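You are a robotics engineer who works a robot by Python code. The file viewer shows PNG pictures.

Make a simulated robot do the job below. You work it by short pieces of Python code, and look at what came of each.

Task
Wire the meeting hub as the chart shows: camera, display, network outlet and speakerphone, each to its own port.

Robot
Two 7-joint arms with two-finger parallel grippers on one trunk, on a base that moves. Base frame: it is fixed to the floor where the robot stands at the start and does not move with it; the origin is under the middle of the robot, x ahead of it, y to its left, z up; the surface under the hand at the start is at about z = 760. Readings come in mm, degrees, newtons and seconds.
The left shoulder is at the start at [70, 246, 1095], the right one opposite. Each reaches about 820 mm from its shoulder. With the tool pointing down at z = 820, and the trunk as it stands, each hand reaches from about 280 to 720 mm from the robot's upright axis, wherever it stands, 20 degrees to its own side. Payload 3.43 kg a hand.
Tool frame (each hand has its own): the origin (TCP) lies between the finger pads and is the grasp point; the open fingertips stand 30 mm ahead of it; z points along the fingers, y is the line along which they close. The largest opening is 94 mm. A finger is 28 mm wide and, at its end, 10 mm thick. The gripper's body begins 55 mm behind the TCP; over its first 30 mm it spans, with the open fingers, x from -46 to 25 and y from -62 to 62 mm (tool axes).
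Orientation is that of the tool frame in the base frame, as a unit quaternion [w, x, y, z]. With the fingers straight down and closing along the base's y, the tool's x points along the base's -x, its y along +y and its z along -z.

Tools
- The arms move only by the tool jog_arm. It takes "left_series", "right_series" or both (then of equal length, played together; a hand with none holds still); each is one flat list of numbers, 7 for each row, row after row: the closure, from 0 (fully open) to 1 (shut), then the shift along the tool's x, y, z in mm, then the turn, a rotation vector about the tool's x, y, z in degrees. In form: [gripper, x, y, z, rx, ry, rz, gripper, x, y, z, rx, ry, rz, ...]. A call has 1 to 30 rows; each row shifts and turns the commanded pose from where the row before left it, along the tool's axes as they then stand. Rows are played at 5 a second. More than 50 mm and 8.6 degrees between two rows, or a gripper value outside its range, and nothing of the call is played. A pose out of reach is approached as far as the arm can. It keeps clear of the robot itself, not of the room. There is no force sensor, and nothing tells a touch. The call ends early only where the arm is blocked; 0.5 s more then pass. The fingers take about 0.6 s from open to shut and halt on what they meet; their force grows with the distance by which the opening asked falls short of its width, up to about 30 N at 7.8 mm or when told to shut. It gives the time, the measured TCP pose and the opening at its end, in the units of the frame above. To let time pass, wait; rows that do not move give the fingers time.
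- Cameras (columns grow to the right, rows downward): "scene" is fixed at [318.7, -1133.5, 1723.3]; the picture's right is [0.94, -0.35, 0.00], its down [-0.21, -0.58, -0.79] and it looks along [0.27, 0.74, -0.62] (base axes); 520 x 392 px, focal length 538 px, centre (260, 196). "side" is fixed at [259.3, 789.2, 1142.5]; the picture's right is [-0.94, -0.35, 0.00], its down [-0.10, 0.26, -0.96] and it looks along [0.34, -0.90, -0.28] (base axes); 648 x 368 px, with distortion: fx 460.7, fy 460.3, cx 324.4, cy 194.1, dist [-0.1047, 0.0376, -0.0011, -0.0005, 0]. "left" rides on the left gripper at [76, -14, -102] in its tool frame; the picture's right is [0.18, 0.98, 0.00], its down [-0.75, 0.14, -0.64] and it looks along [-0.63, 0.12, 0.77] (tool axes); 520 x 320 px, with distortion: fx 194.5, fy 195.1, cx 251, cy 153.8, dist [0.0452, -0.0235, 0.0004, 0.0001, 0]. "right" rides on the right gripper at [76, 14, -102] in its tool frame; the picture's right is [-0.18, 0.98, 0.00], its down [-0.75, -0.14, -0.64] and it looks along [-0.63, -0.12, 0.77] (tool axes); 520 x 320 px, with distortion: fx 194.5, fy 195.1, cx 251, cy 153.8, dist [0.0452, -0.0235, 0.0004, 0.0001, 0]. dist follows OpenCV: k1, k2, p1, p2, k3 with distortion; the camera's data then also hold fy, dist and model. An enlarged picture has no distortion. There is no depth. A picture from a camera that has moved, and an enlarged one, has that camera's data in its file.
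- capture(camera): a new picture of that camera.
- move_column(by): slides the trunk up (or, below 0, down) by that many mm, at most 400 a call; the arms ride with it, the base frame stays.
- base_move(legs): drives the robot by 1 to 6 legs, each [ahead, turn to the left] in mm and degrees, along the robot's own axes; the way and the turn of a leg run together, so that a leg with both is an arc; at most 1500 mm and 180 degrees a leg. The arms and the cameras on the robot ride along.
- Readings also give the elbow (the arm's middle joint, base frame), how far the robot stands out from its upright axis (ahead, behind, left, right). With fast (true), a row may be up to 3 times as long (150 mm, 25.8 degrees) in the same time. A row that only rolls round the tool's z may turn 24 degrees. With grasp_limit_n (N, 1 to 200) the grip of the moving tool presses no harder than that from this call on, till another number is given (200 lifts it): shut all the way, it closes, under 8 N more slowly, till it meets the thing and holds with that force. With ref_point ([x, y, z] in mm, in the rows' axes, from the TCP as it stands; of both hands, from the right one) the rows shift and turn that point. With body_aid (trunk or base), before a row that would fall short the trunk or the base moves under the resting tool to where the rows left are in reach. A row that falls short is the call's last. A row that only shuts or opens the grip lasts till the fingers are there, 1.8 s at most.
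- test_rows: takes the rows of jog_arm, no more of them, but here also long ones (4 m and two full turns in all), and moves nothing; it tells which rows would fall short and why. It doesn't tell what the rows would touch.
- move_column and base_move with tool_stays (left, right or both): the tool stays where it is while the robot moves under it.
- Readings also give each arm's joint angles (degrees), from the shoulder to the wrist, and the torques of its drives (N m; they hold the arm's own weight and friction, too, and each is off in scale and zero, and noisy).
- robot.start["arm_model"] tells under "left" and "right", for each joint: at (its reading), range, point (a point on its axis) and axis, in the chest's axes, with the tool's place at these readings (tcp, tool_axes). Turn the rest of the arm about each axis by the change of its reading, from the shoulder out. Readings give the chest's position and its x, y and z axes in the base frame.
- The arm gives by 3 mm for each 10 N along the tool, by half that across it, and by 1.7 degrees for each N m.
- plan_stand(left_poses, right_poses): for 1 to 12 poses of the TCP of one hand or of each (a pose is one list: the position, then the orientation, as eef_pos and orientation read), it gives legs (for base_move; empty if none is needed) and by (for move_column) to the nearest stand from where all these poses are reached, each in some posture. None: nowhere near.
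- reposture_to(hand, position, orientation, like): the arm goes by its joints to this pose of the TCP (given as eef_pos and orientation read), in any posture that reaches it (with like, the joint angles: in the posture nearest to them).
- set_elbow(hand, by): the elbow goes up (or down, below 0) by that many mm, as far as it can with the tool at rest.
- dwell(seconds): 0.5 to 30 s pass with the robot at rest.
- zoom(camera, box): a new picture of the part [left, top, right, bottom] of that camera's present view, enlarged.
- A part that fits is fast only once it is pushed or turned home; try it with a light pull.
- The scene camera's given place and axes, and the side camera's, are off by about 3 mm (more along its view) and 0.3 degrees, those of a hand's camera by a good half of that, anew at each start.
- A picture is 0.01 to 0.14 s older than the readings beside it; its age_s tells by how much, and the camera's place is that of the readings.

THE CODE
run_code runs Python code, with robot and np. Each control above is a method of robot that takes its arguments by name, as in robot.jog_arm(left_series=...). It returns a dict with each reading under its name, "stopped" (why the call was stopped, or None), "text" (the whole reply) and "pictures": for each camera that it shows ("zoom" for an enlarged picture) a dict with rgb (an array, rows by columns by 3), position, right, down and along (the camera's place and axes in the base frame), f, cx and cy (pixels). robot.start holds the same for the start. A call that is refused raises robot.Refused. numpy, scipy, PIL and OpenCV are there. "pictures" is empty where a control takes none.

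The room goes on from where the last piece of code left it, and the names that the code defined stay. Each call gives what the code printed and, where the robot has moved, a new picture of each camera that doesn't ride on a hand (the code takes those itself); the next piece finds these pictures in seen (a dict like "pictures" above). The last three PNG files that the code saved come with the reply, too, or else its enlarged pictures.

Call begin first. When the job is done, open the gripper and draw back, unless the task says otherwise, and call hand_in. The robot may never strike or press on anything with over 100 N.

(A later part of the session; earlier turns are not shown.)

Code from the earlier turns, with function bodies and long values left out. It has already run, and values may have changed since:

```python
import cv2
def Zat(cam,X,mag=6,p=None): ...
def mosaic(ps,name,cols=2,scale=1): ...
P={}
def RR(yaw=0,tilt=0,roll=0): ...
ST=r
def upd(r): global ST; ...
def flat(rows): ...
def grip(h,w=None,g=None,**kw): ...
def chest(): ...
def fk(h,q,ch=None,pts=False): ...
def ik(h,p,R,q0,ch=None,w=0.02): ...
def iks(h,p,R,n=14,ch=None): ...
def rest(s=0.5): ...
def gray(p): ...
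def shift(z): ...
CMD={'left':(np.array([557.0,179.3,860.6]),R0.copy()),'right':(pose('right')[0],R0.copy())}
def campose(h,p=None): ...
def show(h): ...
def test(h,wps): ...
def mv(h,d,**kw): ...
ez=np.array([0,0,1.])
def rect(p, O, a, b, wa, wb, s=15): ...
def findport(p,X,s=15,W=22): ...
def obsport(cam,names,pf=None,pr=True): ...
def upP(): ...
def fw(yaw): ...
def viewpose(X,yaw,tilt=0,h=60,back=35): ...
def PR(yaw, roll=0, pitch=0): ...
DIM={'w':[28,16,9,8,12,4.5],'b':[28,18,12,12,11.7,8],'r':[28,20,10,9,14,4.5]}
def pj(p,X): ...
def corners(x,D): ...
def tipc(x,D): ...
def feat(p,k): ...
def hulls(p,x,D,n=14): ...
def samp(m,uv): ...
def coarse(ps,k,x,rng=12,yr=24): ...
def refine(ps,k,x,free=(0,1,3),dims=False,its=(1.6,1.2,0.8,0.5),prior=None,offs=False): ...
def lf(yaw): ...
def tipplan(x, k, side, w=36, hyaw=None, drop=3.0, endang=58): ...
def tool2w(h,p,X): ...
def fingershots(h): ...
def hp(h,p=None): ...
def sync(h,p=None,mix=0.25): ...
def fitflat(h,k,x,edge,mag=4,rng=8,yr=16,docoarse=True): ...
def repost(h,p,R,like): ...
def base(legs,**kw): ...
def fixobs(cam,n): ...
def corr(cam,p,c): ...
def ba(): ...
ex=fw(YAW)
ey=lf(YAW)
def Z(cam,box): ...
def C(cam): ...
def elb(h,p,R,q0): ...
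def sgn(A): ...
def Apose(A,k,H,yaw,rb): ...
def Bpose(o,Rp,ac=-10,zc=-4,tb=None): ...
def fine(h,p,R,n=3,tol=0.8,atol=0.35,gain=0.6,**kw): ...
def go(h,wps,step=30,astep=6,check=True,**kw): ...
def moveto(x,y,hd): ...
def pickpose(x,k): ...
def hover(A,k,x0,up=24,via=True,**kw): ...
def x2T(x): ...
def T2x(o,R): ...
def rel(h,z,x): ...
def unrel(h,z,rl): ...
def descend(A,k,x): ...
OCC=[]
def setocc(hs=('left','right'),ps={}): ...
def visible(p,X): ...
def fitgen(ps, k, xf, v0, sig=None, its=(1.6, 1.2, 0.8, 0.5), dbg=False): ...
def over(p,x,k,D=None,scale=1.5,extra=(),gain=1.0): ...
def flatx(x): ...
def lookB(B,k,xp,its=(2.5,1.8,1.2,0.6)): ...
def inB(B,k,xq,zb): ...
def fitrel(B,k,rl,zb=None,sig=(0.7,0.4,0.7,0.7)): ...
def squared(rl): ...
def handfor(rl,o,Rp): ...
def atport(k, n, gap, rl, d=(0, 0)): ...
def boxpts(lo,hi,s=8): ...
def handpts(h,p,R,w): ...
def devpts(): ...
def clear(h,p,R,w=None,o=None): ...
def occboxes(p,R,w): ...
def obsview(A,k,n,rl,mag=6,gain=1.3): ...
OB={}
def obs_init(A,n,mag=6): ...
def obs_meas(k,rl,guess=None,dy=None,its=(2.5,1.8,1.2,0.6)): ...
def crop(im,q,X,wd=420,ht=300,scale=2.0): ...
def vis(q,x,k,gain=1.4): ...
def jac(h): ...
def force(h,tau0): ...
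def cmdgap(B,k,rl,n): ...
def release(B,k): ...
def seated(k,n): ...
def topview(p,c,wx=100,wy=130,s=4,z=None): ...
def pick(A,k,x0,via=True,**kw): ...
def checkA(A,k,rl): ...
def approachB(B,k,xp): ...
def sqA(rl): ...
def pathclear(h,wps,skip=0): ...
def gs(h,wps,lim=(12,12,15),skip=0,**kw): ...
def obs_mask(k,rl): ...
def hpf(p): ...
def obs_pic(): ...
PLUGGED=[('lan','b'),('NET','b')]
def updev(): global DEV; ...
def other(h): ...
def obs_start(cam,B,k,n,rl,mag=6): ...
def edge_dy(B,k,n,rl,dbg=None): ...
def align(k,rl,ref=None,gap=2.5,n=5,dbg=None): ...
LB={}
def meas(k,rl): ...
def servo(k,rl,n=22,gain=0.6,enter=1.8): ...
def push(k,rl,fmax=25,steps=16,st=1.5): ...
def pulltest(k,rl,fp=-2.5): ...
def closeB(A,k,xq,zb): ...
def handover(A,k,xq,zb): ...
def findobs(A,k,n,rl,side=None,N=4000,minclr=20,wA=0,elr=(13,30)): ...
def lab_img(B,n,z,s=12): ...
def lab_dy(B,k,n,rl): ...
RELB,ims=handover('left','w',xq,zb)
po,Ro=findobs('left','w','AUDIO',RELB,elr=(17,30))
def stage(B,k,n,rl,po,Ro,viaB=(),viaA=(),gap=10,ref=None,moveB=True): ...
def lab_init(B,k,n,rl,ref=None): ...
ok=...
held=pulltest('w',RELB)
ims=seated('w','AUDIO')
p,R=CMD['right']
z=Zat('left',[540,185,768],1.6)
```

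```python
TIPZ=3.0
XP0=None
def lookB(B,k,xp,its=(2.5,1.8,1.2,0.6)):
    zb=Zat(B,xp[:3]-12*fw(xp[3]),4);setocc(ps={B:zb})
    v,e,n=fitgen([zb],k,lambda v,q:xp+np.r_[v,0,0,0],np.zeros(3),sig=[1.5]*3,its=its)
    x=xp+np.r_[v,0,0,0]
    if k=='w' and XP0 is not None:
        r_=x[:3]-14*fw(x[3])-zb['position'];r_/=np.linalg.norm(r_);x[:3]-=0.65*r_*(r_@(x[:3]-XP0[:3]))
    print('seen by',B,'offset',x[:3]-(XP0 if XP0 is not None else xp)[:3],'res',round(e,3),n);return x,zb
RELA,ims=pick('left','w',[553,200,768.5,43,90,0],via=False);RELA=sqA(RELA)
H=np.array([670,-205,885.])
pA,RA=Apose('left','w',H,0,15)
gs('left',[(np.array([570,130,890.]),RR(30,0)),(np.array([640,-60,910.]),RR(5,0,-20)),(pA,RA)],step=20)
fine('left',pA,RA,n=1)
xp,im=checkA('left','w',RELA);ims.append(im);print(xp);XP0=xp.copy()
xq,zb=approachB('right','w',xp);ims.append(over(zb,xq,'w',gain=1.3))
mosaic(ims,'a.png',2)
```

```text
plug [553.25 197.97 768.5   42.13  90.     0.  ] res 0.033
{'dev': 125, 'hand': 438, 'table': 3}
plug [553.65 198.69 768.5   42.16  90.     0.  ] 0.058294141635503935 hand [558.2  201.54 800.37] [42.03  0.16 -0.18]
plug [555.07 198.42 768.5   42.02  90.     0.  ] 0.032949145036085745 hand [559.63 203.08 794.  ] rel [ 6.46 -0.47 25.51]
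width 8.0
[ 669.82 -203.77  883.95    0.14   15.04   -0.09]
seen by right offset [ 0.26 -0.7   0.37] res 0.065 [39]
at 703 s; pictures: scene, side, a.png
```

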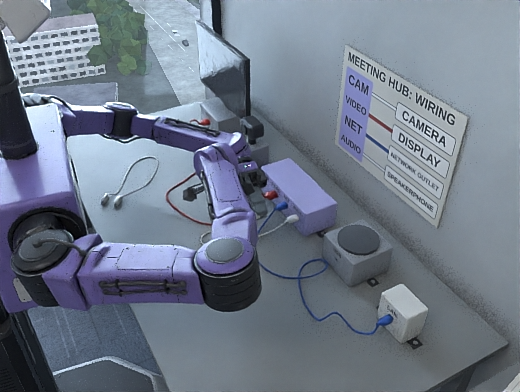

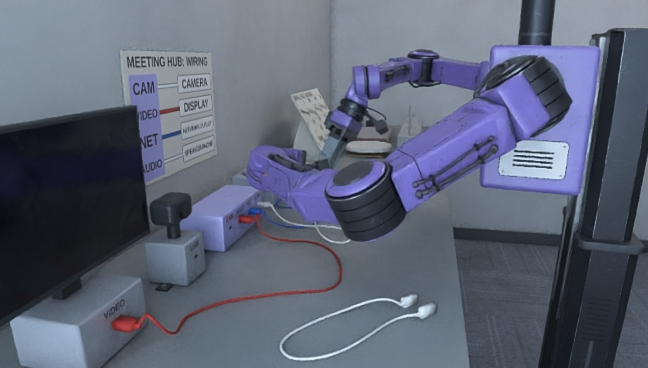

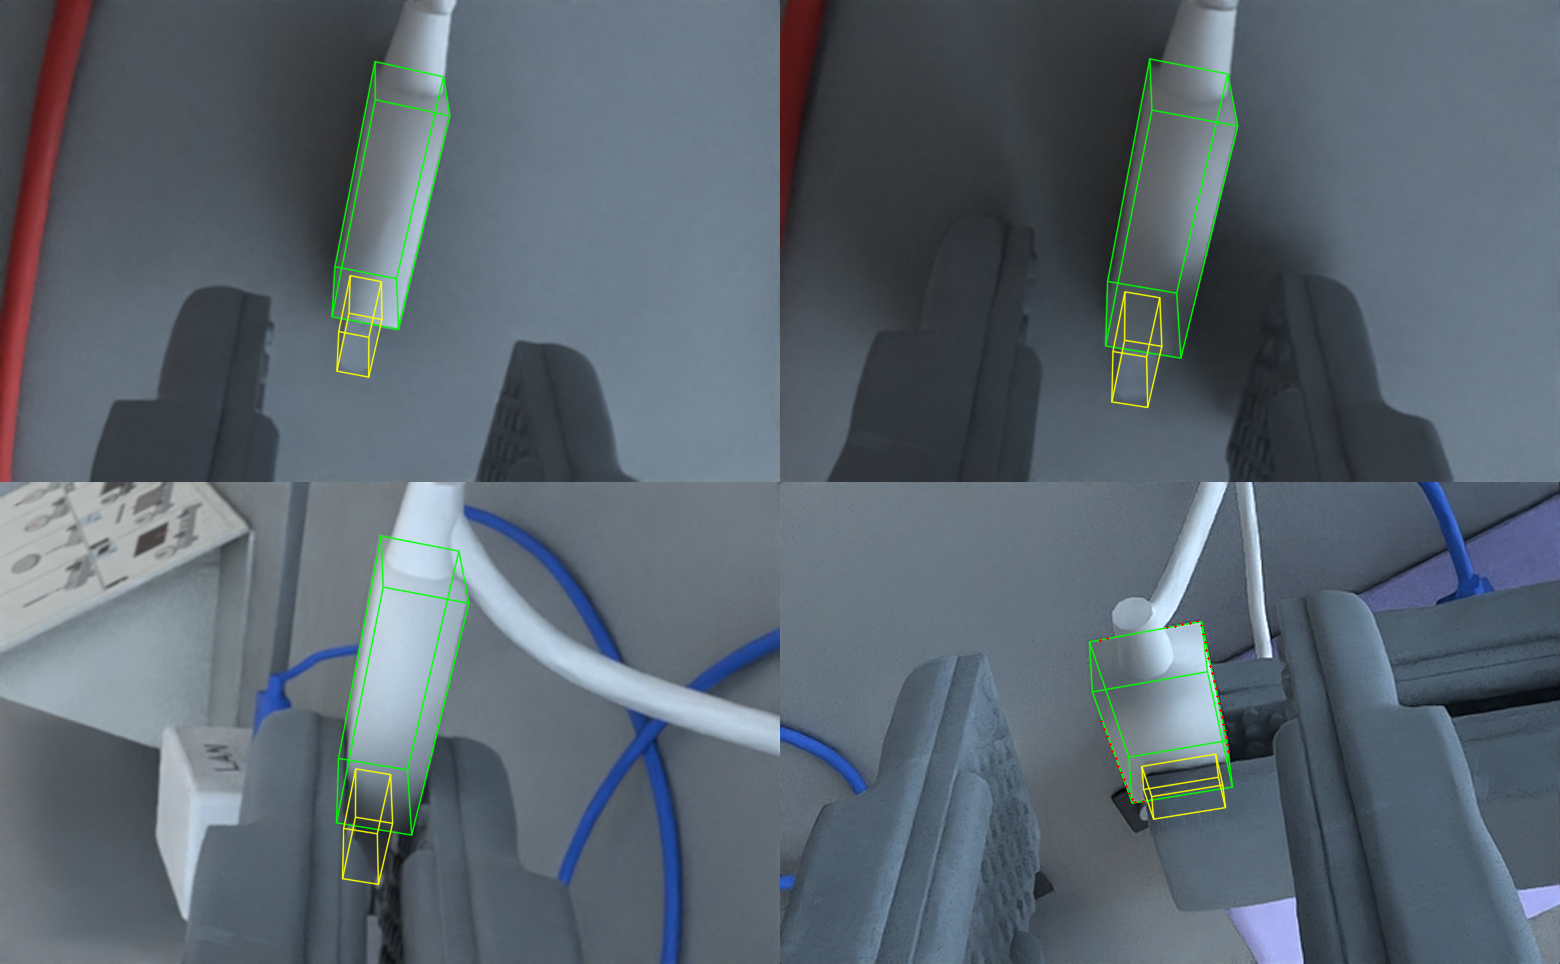

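```python
RELB,ims=handover('left','w',xq,zb)
mosaic(ims,'a.png',2);print(ST['left_elbow'],ST['right_elbow'])
pA,RA=CMD['left'];grip('left',g=0.97)
gs('left',[(pA-40*RA[:,2]-10*ex,RA)],lim=(10,5,15))
upd(robot.set_elbow(hand='left',by=100));rest();sync('left');print(ST['left_elbow'])
po,Ro=findobs('left','w','spk',RELB,elr=(13,30))
ims=stage('right','w','spk',RELB,po,Ro,viaB=[(CMD['right'][0]-50*ey,RR(5,22,5))],viaA=[(np.array([680,-150,915.]),RR(-40,15,-35))])
mosaic(ims,'b.png',2)
```

```text
seen by right offset [-0.26 -0.78 -0.02] res 0.061 [53]
seen by right offset [0.34 0.04 1.07] res 0.133 [53]
corner in plug frame [-9.27  0.19 -4.1 ] angles [ 0.39 22.3  -0.01]
corner [-9.27  0.19 -4.1 ]
width 15.0
rel change [-0.13  0.    0.13  0.37] res 0.037 [13]
[-24.25   0.    29.85] 15.0
[405.7, 235.4, 975.1] [485.6, -577.4, 1112.0]
[414.6, 262.7, 1074.0]
observer [ 720.56 -250.37  842.66] [-86.73  33.38   0.  ] az,el,d [ 68.  19. 251.] [ 93.  15.  69.  72. -43. -53. -31.]
port seen off by [0.   1.65 0.97] size 14.6 x 5.6
edge (np.float64(-1.3684535946719991), np.float64(1.3526943291756268))
label ref: port off 1.35
tip gap 11.18  dy -1.36 dz 0.33 | by hand: 11.49 -0.02 0.46 ang [0.3 0.  0. ] res 0.06 [29] cc 1.00 [ 0.  -0.1]
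at 728 s; pictures: scene, side, a.png, b.png
```

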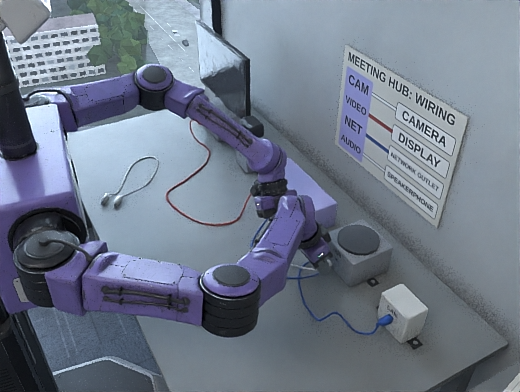

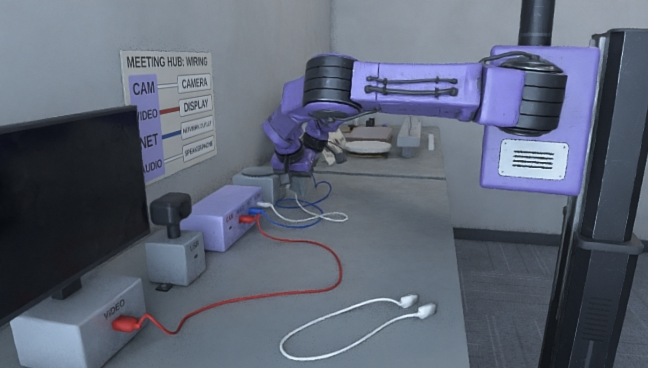

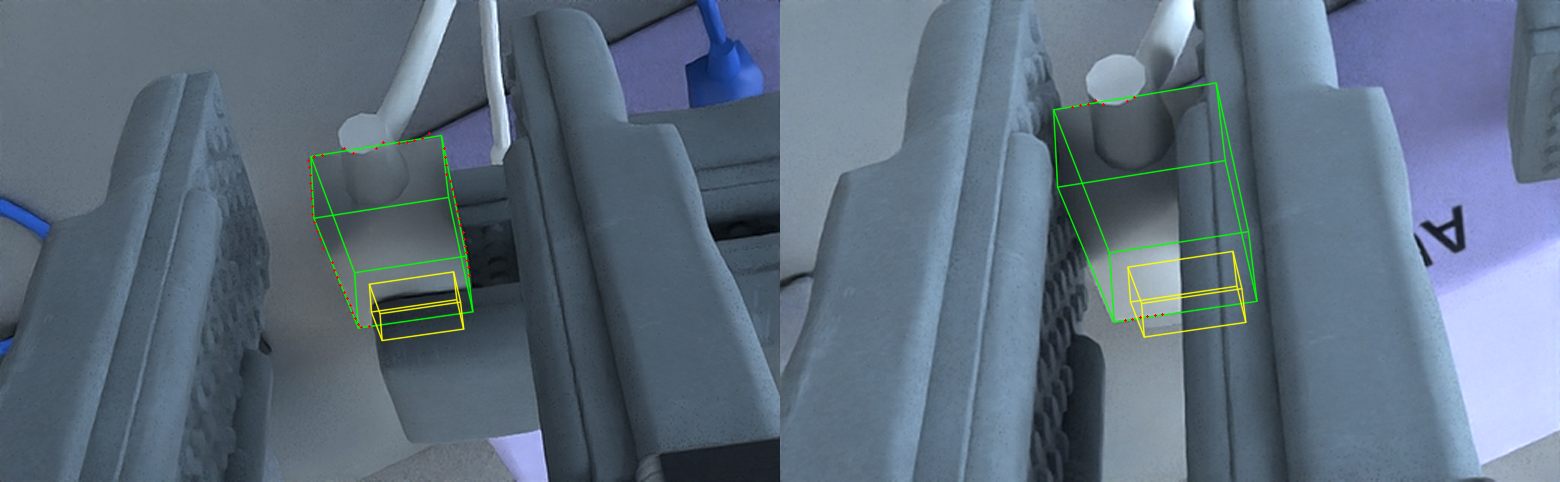

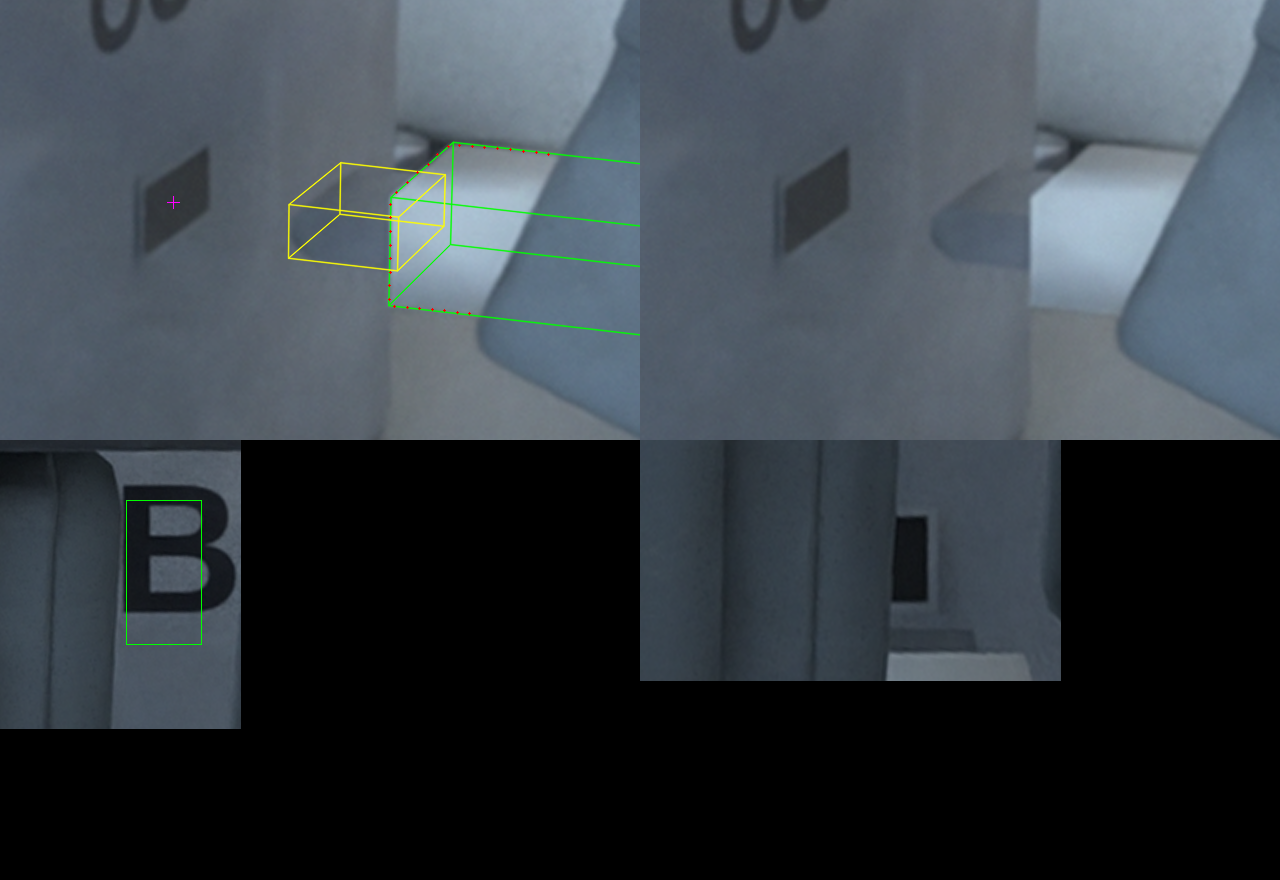

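```python
ok,ims=servo('w',RELB)
if ok:
    ok,im=push('w',RELB);ims+=im
mosaic(ims,'a.png',2)
```

```text
tip gap 11.17  dy -1.36 dz 0.33 | by hand: 11.49 -0.02 0.46 ang [0.3 0.  0. ] res 0.08 [29] cc 1.00 [ 0. -0.]
tip gap 8.82  dy 0.10 dz 0.14 | by hand: 8.71 0.28 0.89 ang [ 0.2  0.1 -0. ] res 0.03 [28] cc 0.99 [0.  0.1]
tip gap 6.42  dy -0.10 dz -0.15 | by hand: 6.21 0.17 0.09 ang [ 0.4 -0.1 -0. ] res 0.05 [29] cc 0.99 [-0.   0.1]
tip gap 4.00  dy -0.33 dz 0.56 | by hand: 3.27 0.60 -1.03 ang [ 0.4 -0.1 -0. ] res 0.07 [28] cc 0.99 [-0.  0.]
tip gap 2.54  dy 0.18 dz -0.13 | by hand: 1.52 1.36 0.90 ang [ 0.3 -0.   0. ] res 0.04 [29] cc 0.97 [0.5 0.3]
tip gap 1.95  dy 1.19 dz -0.36 | by hand: 1.93 1.46 0.37 ang [ 0.2  0.1 -0. ] res 0.08 [27] cc 0.99 [0. 0.]
tip gap 0.91  dy -0.23 dz -0.34 | by hand: 0.19 1.37 -1.50 ang [ 0.4  0.1 -0. ] res 0.07 [29] cc 0.99 [ 0.1 -0. ]
tip gap -0.13  dy -0.07 dz 0.41 | by hand: -1.14 0.70 0.27 ang [ 0.3 -0.1 -0.1] res 0.06 [29] cc 0.98 [ 1.  -0.5]
tip gap -0.81  dy 0.44 dz 0.53 | by hand: -0.27 0.78 1.06 ang [ 0.3  0.  -0.1] res 0.07 [29] cc 0.98 [ 1.7 -1.1]
tip gap -1.00  dy 0.48 dz 0.50 | by hand: -0.44 0.82 1.11 ang [ 0.3  0.1 -0.1] res 0.05 [29] cc 0.97 [ 1.4 -0.9]
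tip gap -1.92  dy 0.03 dz 0.45 | by hand: -2.42 1.21 -0.43 ang [ 0.   0.2 -0.1] res 0.07 [27] cc 0.98 [ 3.  -2.3]
entered [ 4.99 -1.52 -1.21]
tip gap -2.84  dy 0.38 dz 0.55 | by hand: -3.09 0.56 1.01 ang [-0.1  0.  -0.1] res 0.03 [27] cc 0.97 [ 4.9 -3.6]
     depth 2.84 F [ 7.61  0.19 -1.52] cmd -5.4
tip gap -3.71  dy 0.32 dz 0.55 | by hand: -3.70 0.09 0.90 ang [ 0.1  0.1 -0.3] res 0.03 [28] cc 0.96 [ 5.9 -4.5]
     depth 3.71 F [ 8.58 -0.84 -0.72] cmd -6.9
tip gap -4.02  dy 0.38 dz 0.58 | by hand: -4.04 0.14 0.88 ang [ 0.1  0.1 -0.4] res 0.04 [28] cc 0.96 [ 6.3 -4.9]
     depth 4.02 F [10.8  -0.58 -1.18] cmd -8.4
tip gap -6.55  dy 0.18 dz 0.44 | by hand: -7.42 1.28 0.62 ang [ 0.1  0.1 -0.3] res 0.04 [27] cc 0.97 [ 4.9 -4.2]
     depth 6.55 F [ 9.99 -0.99 -1.19] cmd -9.9
tip gap -7.79  dy 0.45 dz 0.50 | by hand: -8.83 0.45 1.31 ang [ 0.  -0.  -0.3] res 0.06 [27] cc 0.96 [ 5.8 -4.4]
   label lost 0.79274815
     depth 7.79 F [ 9.64 -0.41 -1.13] cmd -11.4
tip gap -8.18  dy 1.02 dz 0.74 | by hand: -8.45 1.02 0.23 ang [ 0.1  0.1 -0.3] res 0.06 [27] cc 0.96 [ 5.2 -4.4]
   label lost 0.77490854
     depth 8.18 F [ 9.78 -1.43 -0.92] cmd -12.9
tip gap -8.10  dy 1.12 dz 0.85 | by hand: -8.49 1.12 -0.02 ang [ 0.1  0.2 -0.5] res 0.04 [27] cc 0.93 [ 7.6 -6.1]
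   label lost 0.77127546
     depth 8.10 F [12.44 -2.31 -0.26] cmd -14.4
tip gap -7.84  dy 1.81 dz 1.04 | by hand: -8.31 1.81 0.60 ang [-0.  -0.  -0.6] res 0.07 [27] cc 0.93 [11.7 -8.2]
   label lost 0.7581565
     depth 7.84 F [18.61  1.09 -1.09] cmd -15.9
pos err [-6.94 -0.52  1.02]
tip gap -7.90  dy 1.63 dz 1.02 | by hand: -9.33 1.63 -0.14 ang [-0.1 -0.1 -0.9] res 0.05 [27] cc 0.93 [13.  -9.3]
   label lost 0.742365
     depth 7.90 F [21.86  2.1   0.29] cmd -17.4
pos err [-8.33 -0.74  1.12]
tip gap -7.93  dy 1.56 dz 0.99 | by hand: -9.25 1.56 -0.18 ang [-0.  -0.1 -0.8] res 0.04 [27] cc 0.91 [ 14.5 -10.2]
   label lost 0.74273527
     depth 7.93 F [24.4   1.3  -0.88] cmd -18.9
pos err [-9.81 -0.95  1.02]
tip gap -8.19  dy 0.81 dz 0.81 | by hand: -9.04 0.81 0.96 ang [ 0.  -0.3 -0.7] res 0.07 [27] cc 0.90 [ 18.6 -13.4]
   label lost 0.75669676
     depth 8.19 F [28.98  1.66 -1.62] cmd -20.4
force limit
at 752 s; pictures: scene, side, a.png
```

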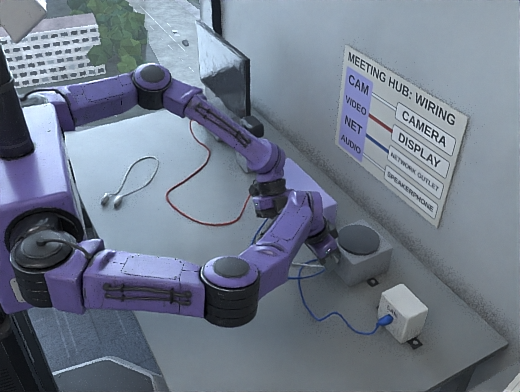

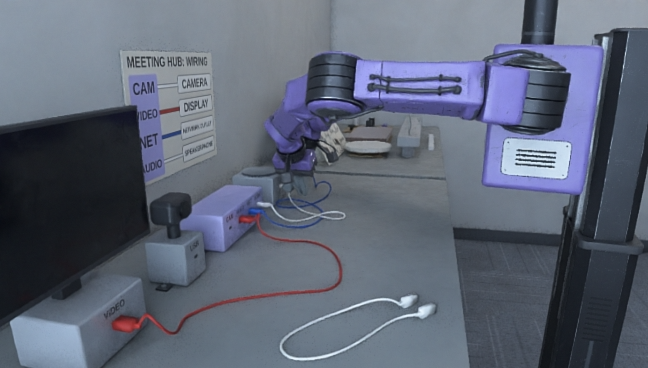

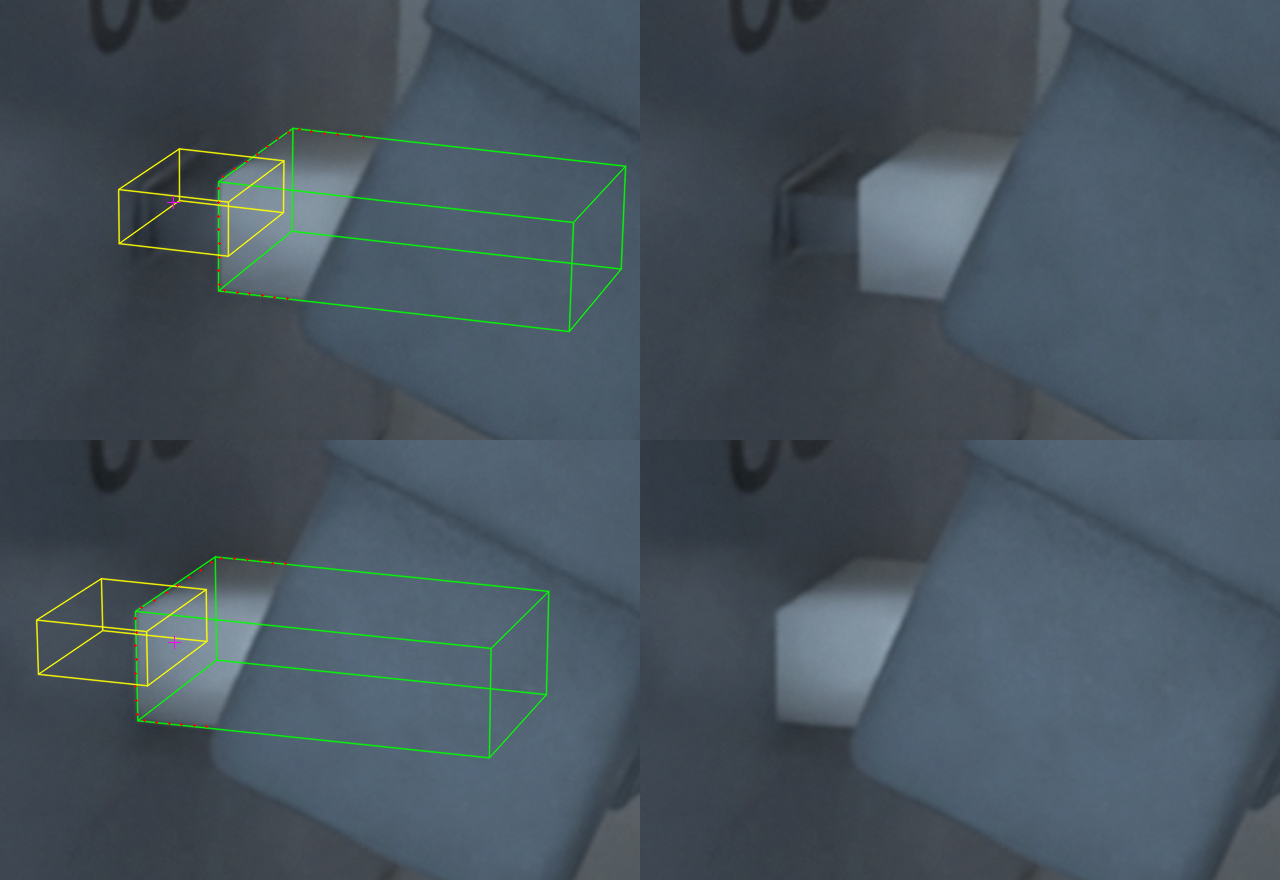

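```python
LB['last']=0.3
def meas(k,rl):
    B=other(OB['A']);dy,cc=lab_dy(B,k,OB['n'],rl)
    if cc>0.8: LB['last']=dy
    else: print('   label lost',cc)
    return obs_meas(k,rl,OB.get('v'),dy=LB['last'])
held=pulltest('w',RELB);print(held);assert held
release('right','w');PLUGGED.append(('spk','w'));ims=seated('w','spk')
p,R=CMD['left'];gs('left',[(p-60*R[:,2]-20*ex,R),(np.array([590,0,980.]),RR(0,5))],lim=(10,8,15))
p,R=CMD['right'];go('right',[(p-40*ex+50*ez,R)]);updev();gs('right',[(np.array([590,-400,980.]),RR(0,5))])
mosaic(ims+[Zat('side',[720,-250,780],4)],'a.png',2)
print(ST['left_joint angles'],ST['right_joint angles'])
```

```text
label lost 0.7568272
tip gap -8.41  dy 0.30 dz 0.63 | by hand: -9.04 0.81 0.96 ang [ 0.  -0.3 -0.7] res 0.06 [27] cc 0.90 [ 18.6 -13.4]
   label lost 0.7560514
tip gap -8.57  dy 0.30 dz 0.44 | by hand: -9.41 0.77 0.81 ang [ 0.  -0.2  0. ] res 0.04 [27] cc 0.96 [ 4.7 -3.8]
     pull: depth 8.57 F [ 9.71  1.39 -1.88]
   label lost 0.7617261
tip gap -8.59  dy 0.30 dz 0.41 | by hand: -9.39 0.79 0.88 ang [ 0.1 -0.1  0. ] res 0.06 [27] cc 0.95 [ 2.4 -2. ]
     pull: depth 8.59 F [5.11 0.09 0.47]
   label lost 0.7443208
tip gap -8.58  dy 0.30 dz 0.39 | by hand: -8.78 2.02 0.05 ang [ 0.2 -0.1  0.1] res 0.04 [27] cc 0.97 [ 1.1 -1.3]
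     pull: depth 8.58 F [ 2.71 -1.55  1.1 ]
   label lost 0.74572784
tip gap -8.59  dy 0.30 dz 0.35 | by hand: -8.83 2.08 -0.01 ang [ 0.1 -0.1  0.2] res 0.06 [27] cc 0.97 [ 0.2 -0.3]
     pull: depth 8.59 F [-0.95 -1.56  1.4 ]
   label lost 0.7564683
tip gap -8.60  dy 0.30 dz 0.33 | by hand: -8.95 1.64 -0.14 ang [-0.  -0.   0.3] res 0.01 [27] cc 0.96 [-0.6  0.7]
     pull: depth 8.60 F [-2.64  0.27 -0.14]
True
seat: dx -0.10 dz 0.19 pitch -0.2 0.04 [75]
[158.2, 30.5, 26.2, 120.7, -30.0, -64.8, 62.5] [114.0, 59.9, 76.9, 121.9, -46.6, -106.5, 95.6]
at 769 s; pictures: scene, side, a.png
```

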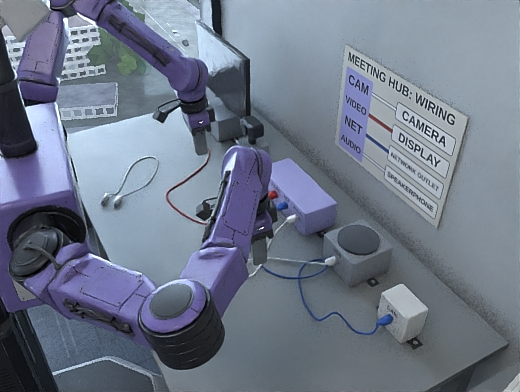

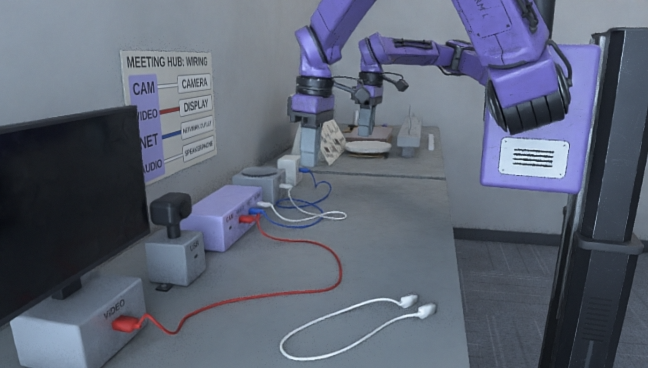

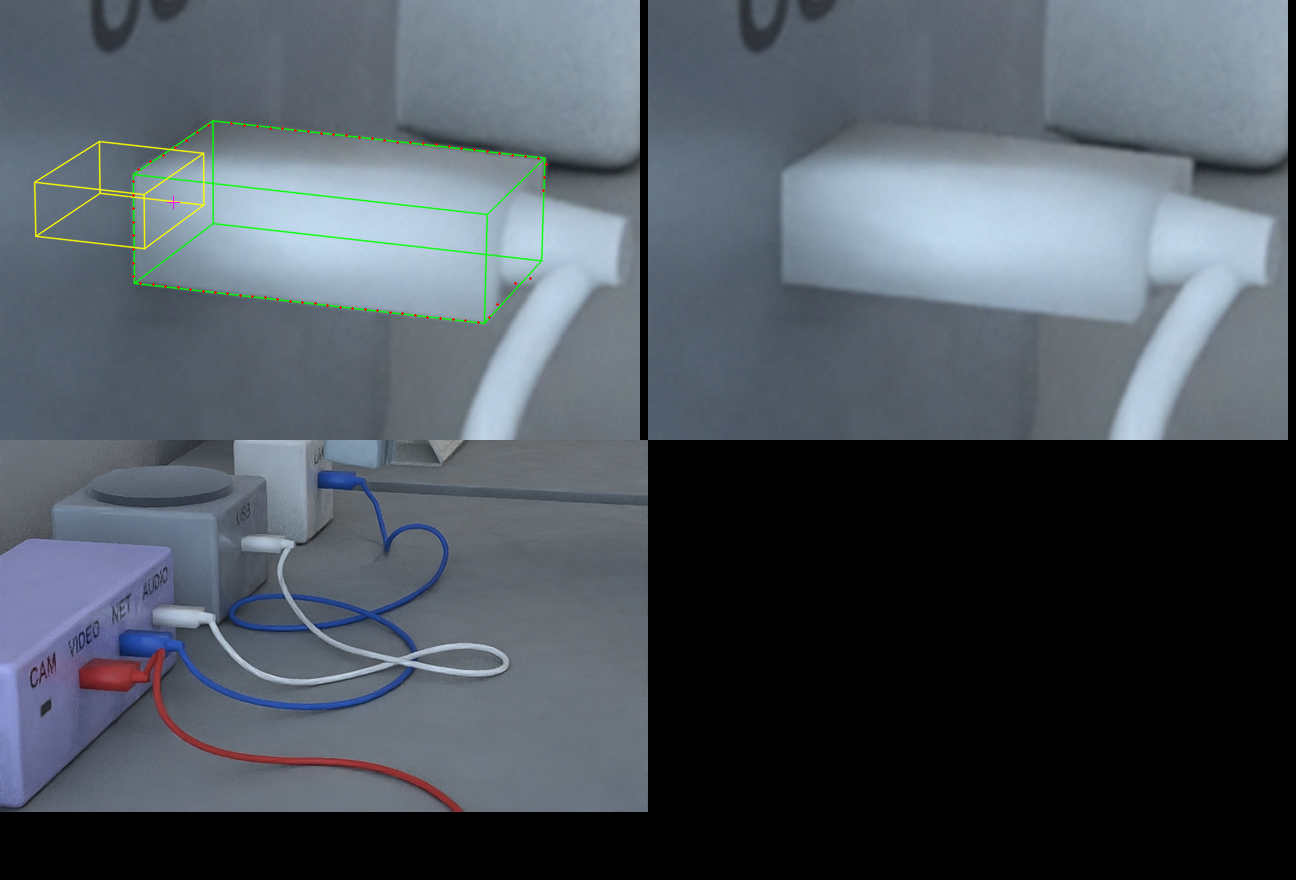

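```python
moveto(-10,100,0);show('left');show('right')
xw2=np.array([353,103,768.5,-122,90,0.]);xw1=np.array([321,127,768.5,-122,90,0.])
for xx in(xw1,xw2): print(elb('left',*pickpose(xx,'w'),ST['left_joint angles']))
p,R=pickpose(xw2,'w');print(test('left',[(np.array([400,200,930.]),RR(-60,0)),(p+90*ez,R),(p,R)]))
```

```text
[-24.9, 99.8, 1.8] [-22.8, 98.5, 1098.6]
left cmd [408.59 306.91 982.41] [1.29 5.14 0.14] | read [408.3 306.8 980.5] cam [408.68 306.95 983.05] [1.29 5.14 0.14] w 2.5 q [158.  30.  26. 121. -30. -65.  62.]
right cmd [418.38 -90.67 981.96] [1.39 4.95 0.11] | read [419.1 -91.6 981.8] cam [418.14 -90.36 982.02] [1.39 4.95 0.11] w 27.9 q [ 114.   60.   77.  122.  -46. -106.   95.]
(array([ 98.,  19.,  63., 117., -72., -77.,  -5.]), np.float64(0.0), 27)
(array([ 96.,  15.,  66., 108., -69., -79.,  -9.]), np.float64(0.0), 36)
every row is in reach
at 778 s; pictures: scene, side
```

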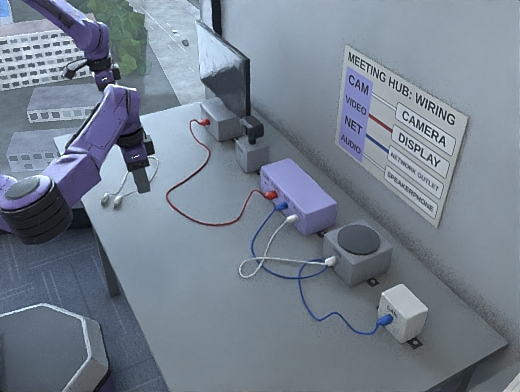

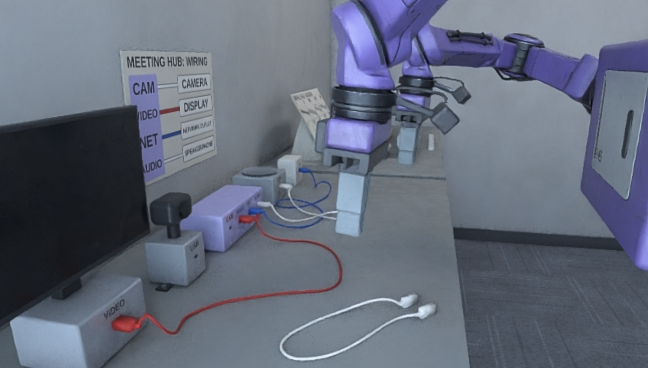

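```python
gs('right',[(np.array([430,-200,1000.]),RR(0,5))])
OCC.clear();grip('left',30)
gs('left',[(np.array([400,200,930.]),RR(-60,0)),(p+70*ez,R)])
x,z=hover('left','w',xw2,via=False,rng=14,yr=24)
mosaic([over(z,x,'w'),Zat('left',x[:3],2)],'a.png',2)
```

```text
plug [ 359.19  102.99  768.5  -125.54   90.      0.  ] res 0.048
at 788 s; pictures: scene, side, a.png
```

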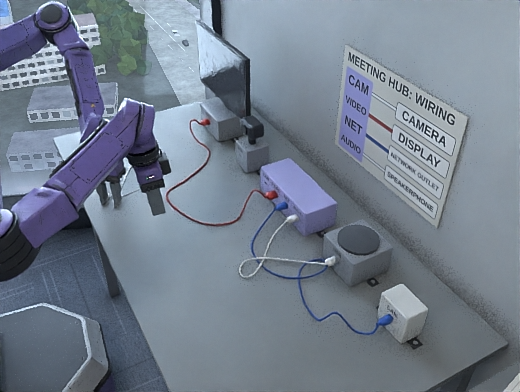

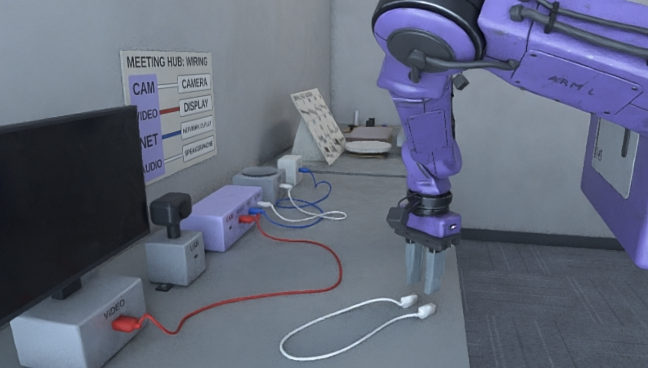

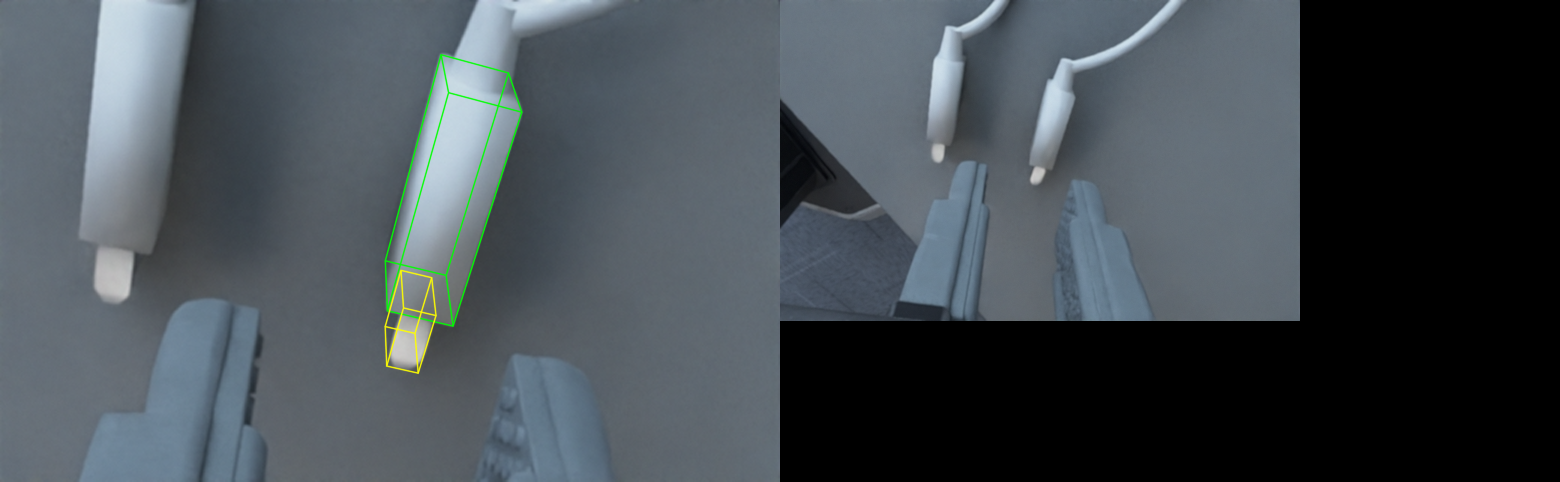

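```python
RELA,ims=pick('left','w',x,via=False);RELA=sqA(RELA)
gs('left',[(np.array([380,110,880.]),RR(-100,0)),(np.array([460,120,915.]),RR(-10,0))],step=20)
base([[125,0]]);print(CMD['left'][0],CMD['right'][0])
H=np.array([620,95,885.])
pA,RA=Apose('left','w',H,0,15)
gs('left',[(pA+20*ez-15*ex,RR(0,0,-30)),(pA,RA)],step=20)
fine('left',pA,RA,n=1)
xp,im=checkA('left','w',RELA);ims.append(im);print(xp);XP0=xp.copy()
pB,RB=Bpose(*x2T(xp));print(pathclear('right',[(pB-80*RB[:,2],RB)]))
xq,zb=approachB('right','w',xp);ims.append(over(zb,xq,'w',gain=1.3))
mosaic(ims,'a.png',2)
```

```text
plug [ 359.43  102.46  768.5  -125.49   90.      0.  ] res 0.072
{'dev': 321, 'hand': 181, 'table': 3}
plug [ 358.79  104.89  768.5  -125.68   90.      0.  ] 0.058768067640690994 hand [353.81  98.76 798.87] [-125.72    0.25   -0.29]
plug [ 359.01  103.83  768.5  -125.6    90.      0.  ] 0.057052179157851324 hand [355.06  98.42 793.75] rel [ 6.75  0.06 25.24]
width 8.0
[97.9, 102.5, 1.8] [101.3, 103.0, 1098.3]
[583.84 123.67 913.81] [ 554.77 -197.36 1000.68]
[620.55  94.65 883.93  -0.18  15.02  -0.1 ]
[175.9   58.07 174.21]
seen by right offset [-0.98  1.61 -0.51] res 0.057 [51]
at 815 s; pictures: scene, side, a.png
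```

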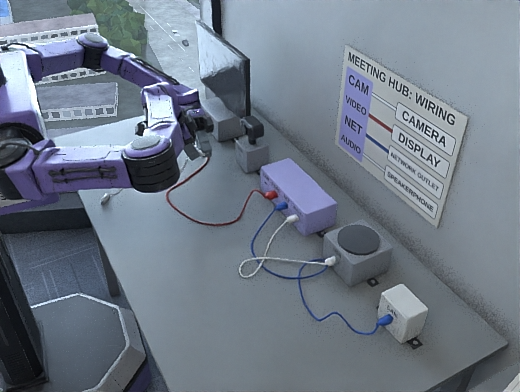

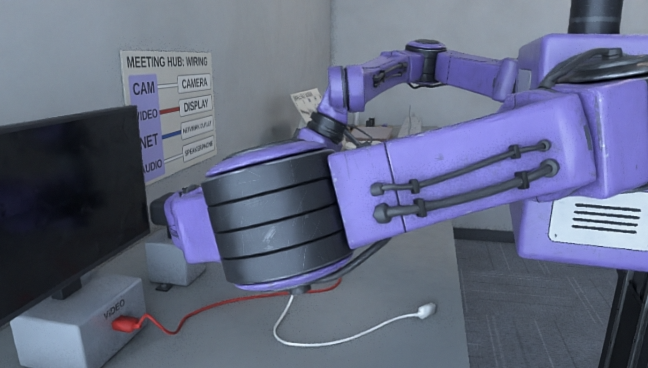

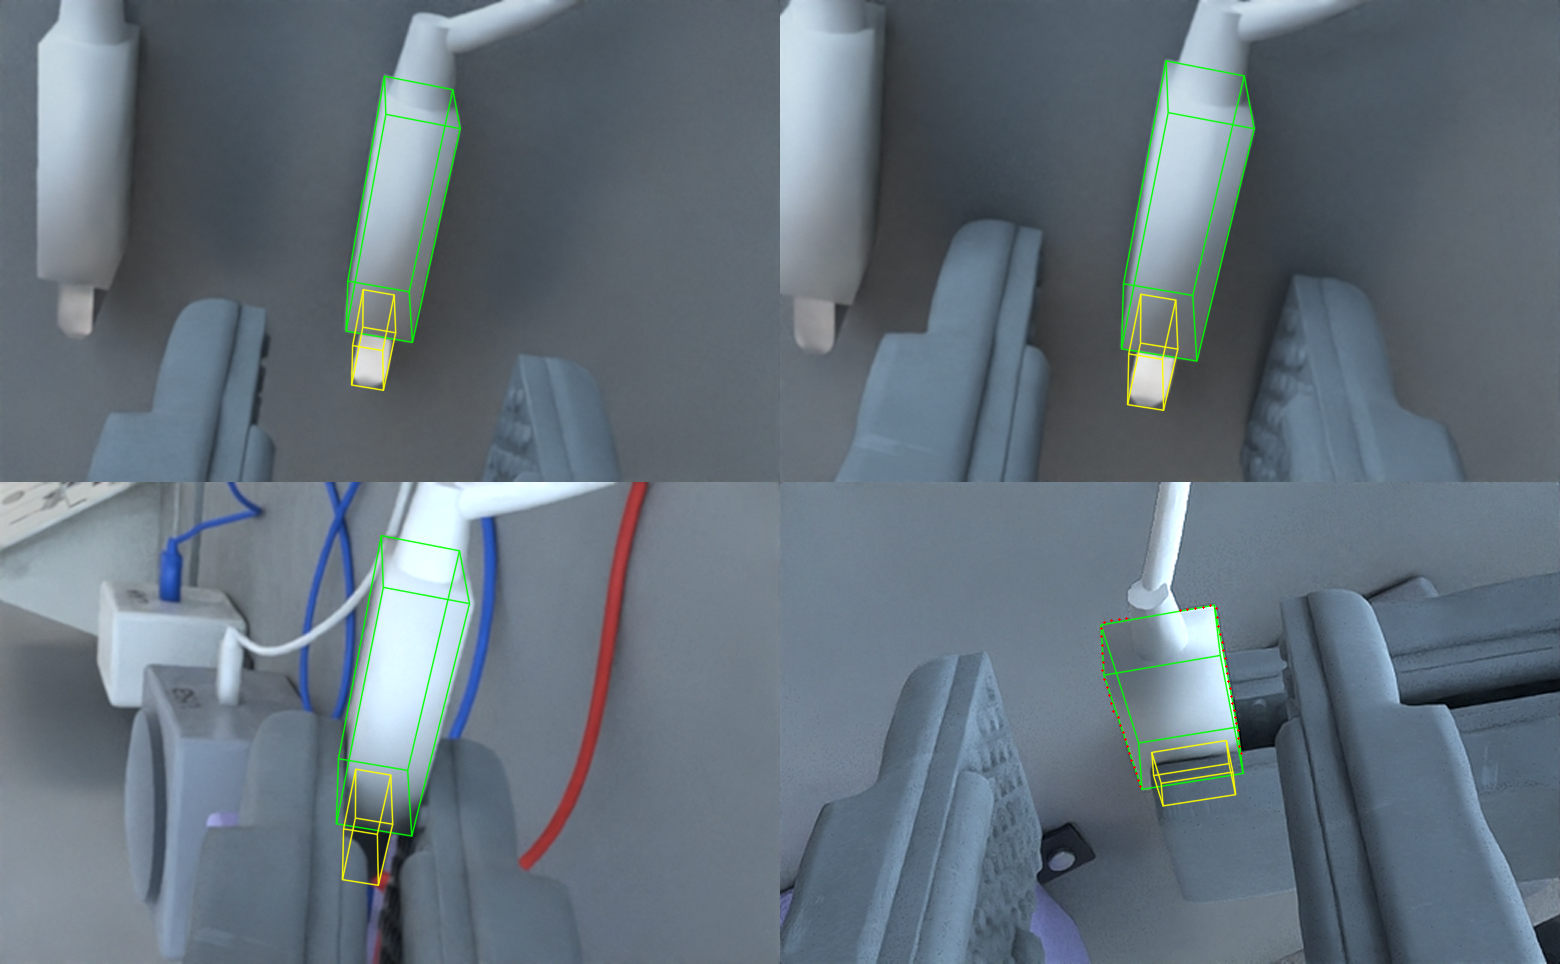

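```python
RELB,ims=handover('left','w',xq,zb)
mosaic(ims,'a.png',2)
def parkleft():
    pA,RA=CMD['left'];gs('left',[(pA-50*RA[:,2]-10*ex,RA),(np.array([520,360,990.]),RR(0,0))],lim=(10,5,15))
    upd(robot.set_elbow(hand='left',by=120));rest();sync('left');print(ST['left_elbow'])
def stage_side(B,k,n,rl,viaB=(),gap=10):
    p,R=atport(k,n,gap,rl);print(clear(B,*atport(k,n,-DIM[k][3],rl)),elb(B,p,R,ST[B+'_joint angles']))
    gs(B,list(viaB)+[(p-35*ex+35*ez,R),(p-12*ex,R)],lim=(10,8,15),step=20)
    fine(B,p,R,step=8)
    obs_start('side',B,k,n,rl)
    dbg=[];print('edge',edge_dy(B,k,n,rl,dbg))
    im=lab_init(B,k,n,rl)
    d,q,x=meas(k,rl);return [i[::-1,::-1] for i in vis(q,x,k,1.0)]+[im]+dbg
parkleft()
ims=stage_side('right','w','camUSB',RELB)
mosaic(ims+[Zat('side',P['camUSB']+50*ez,3)],'b.png',2)
```

```text
seen by right offset [-0.49  0.94  0.77] res 0.058 [54]
seen by right offset [-0.66  2.07 -0.17] res 0.052 [56]
corner in plug frame [-8.64  1.19 -4.82] angles [-0.07 21.86 -0.21]
corner [-8.64  1.19 -4.82]
width 14.8
rel change [-0.05 -0.   -0.43 -0.56] res 0.088 [16]
[-23.87  -0.    28.32] 14.8
[257.0, 505.3, 1323.8]
{'dev': 9, 'hand': 127, 'table': 29} (array([ 93.,   7.,  70.,  72., -81., -72.,  86.]), np.float64(0.0), 30)
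port seen off by [ 0.   -0.08 -0.06] size 13.0 x 5.5
edge (np.float64(0.3254909760509086), np.float64(-0.2753203357082725))
label ref: port off -0.27
tip gap 9.27  dy 0.32 dz 0.10 | by hand: 9.57 0.05 0.14 ang [-0.1 -0.1 -0.2] res 0.04 [16] cc 1.00 [-0.  0.]
at 835 s; pictures: scene, side, a.png, b.png
```

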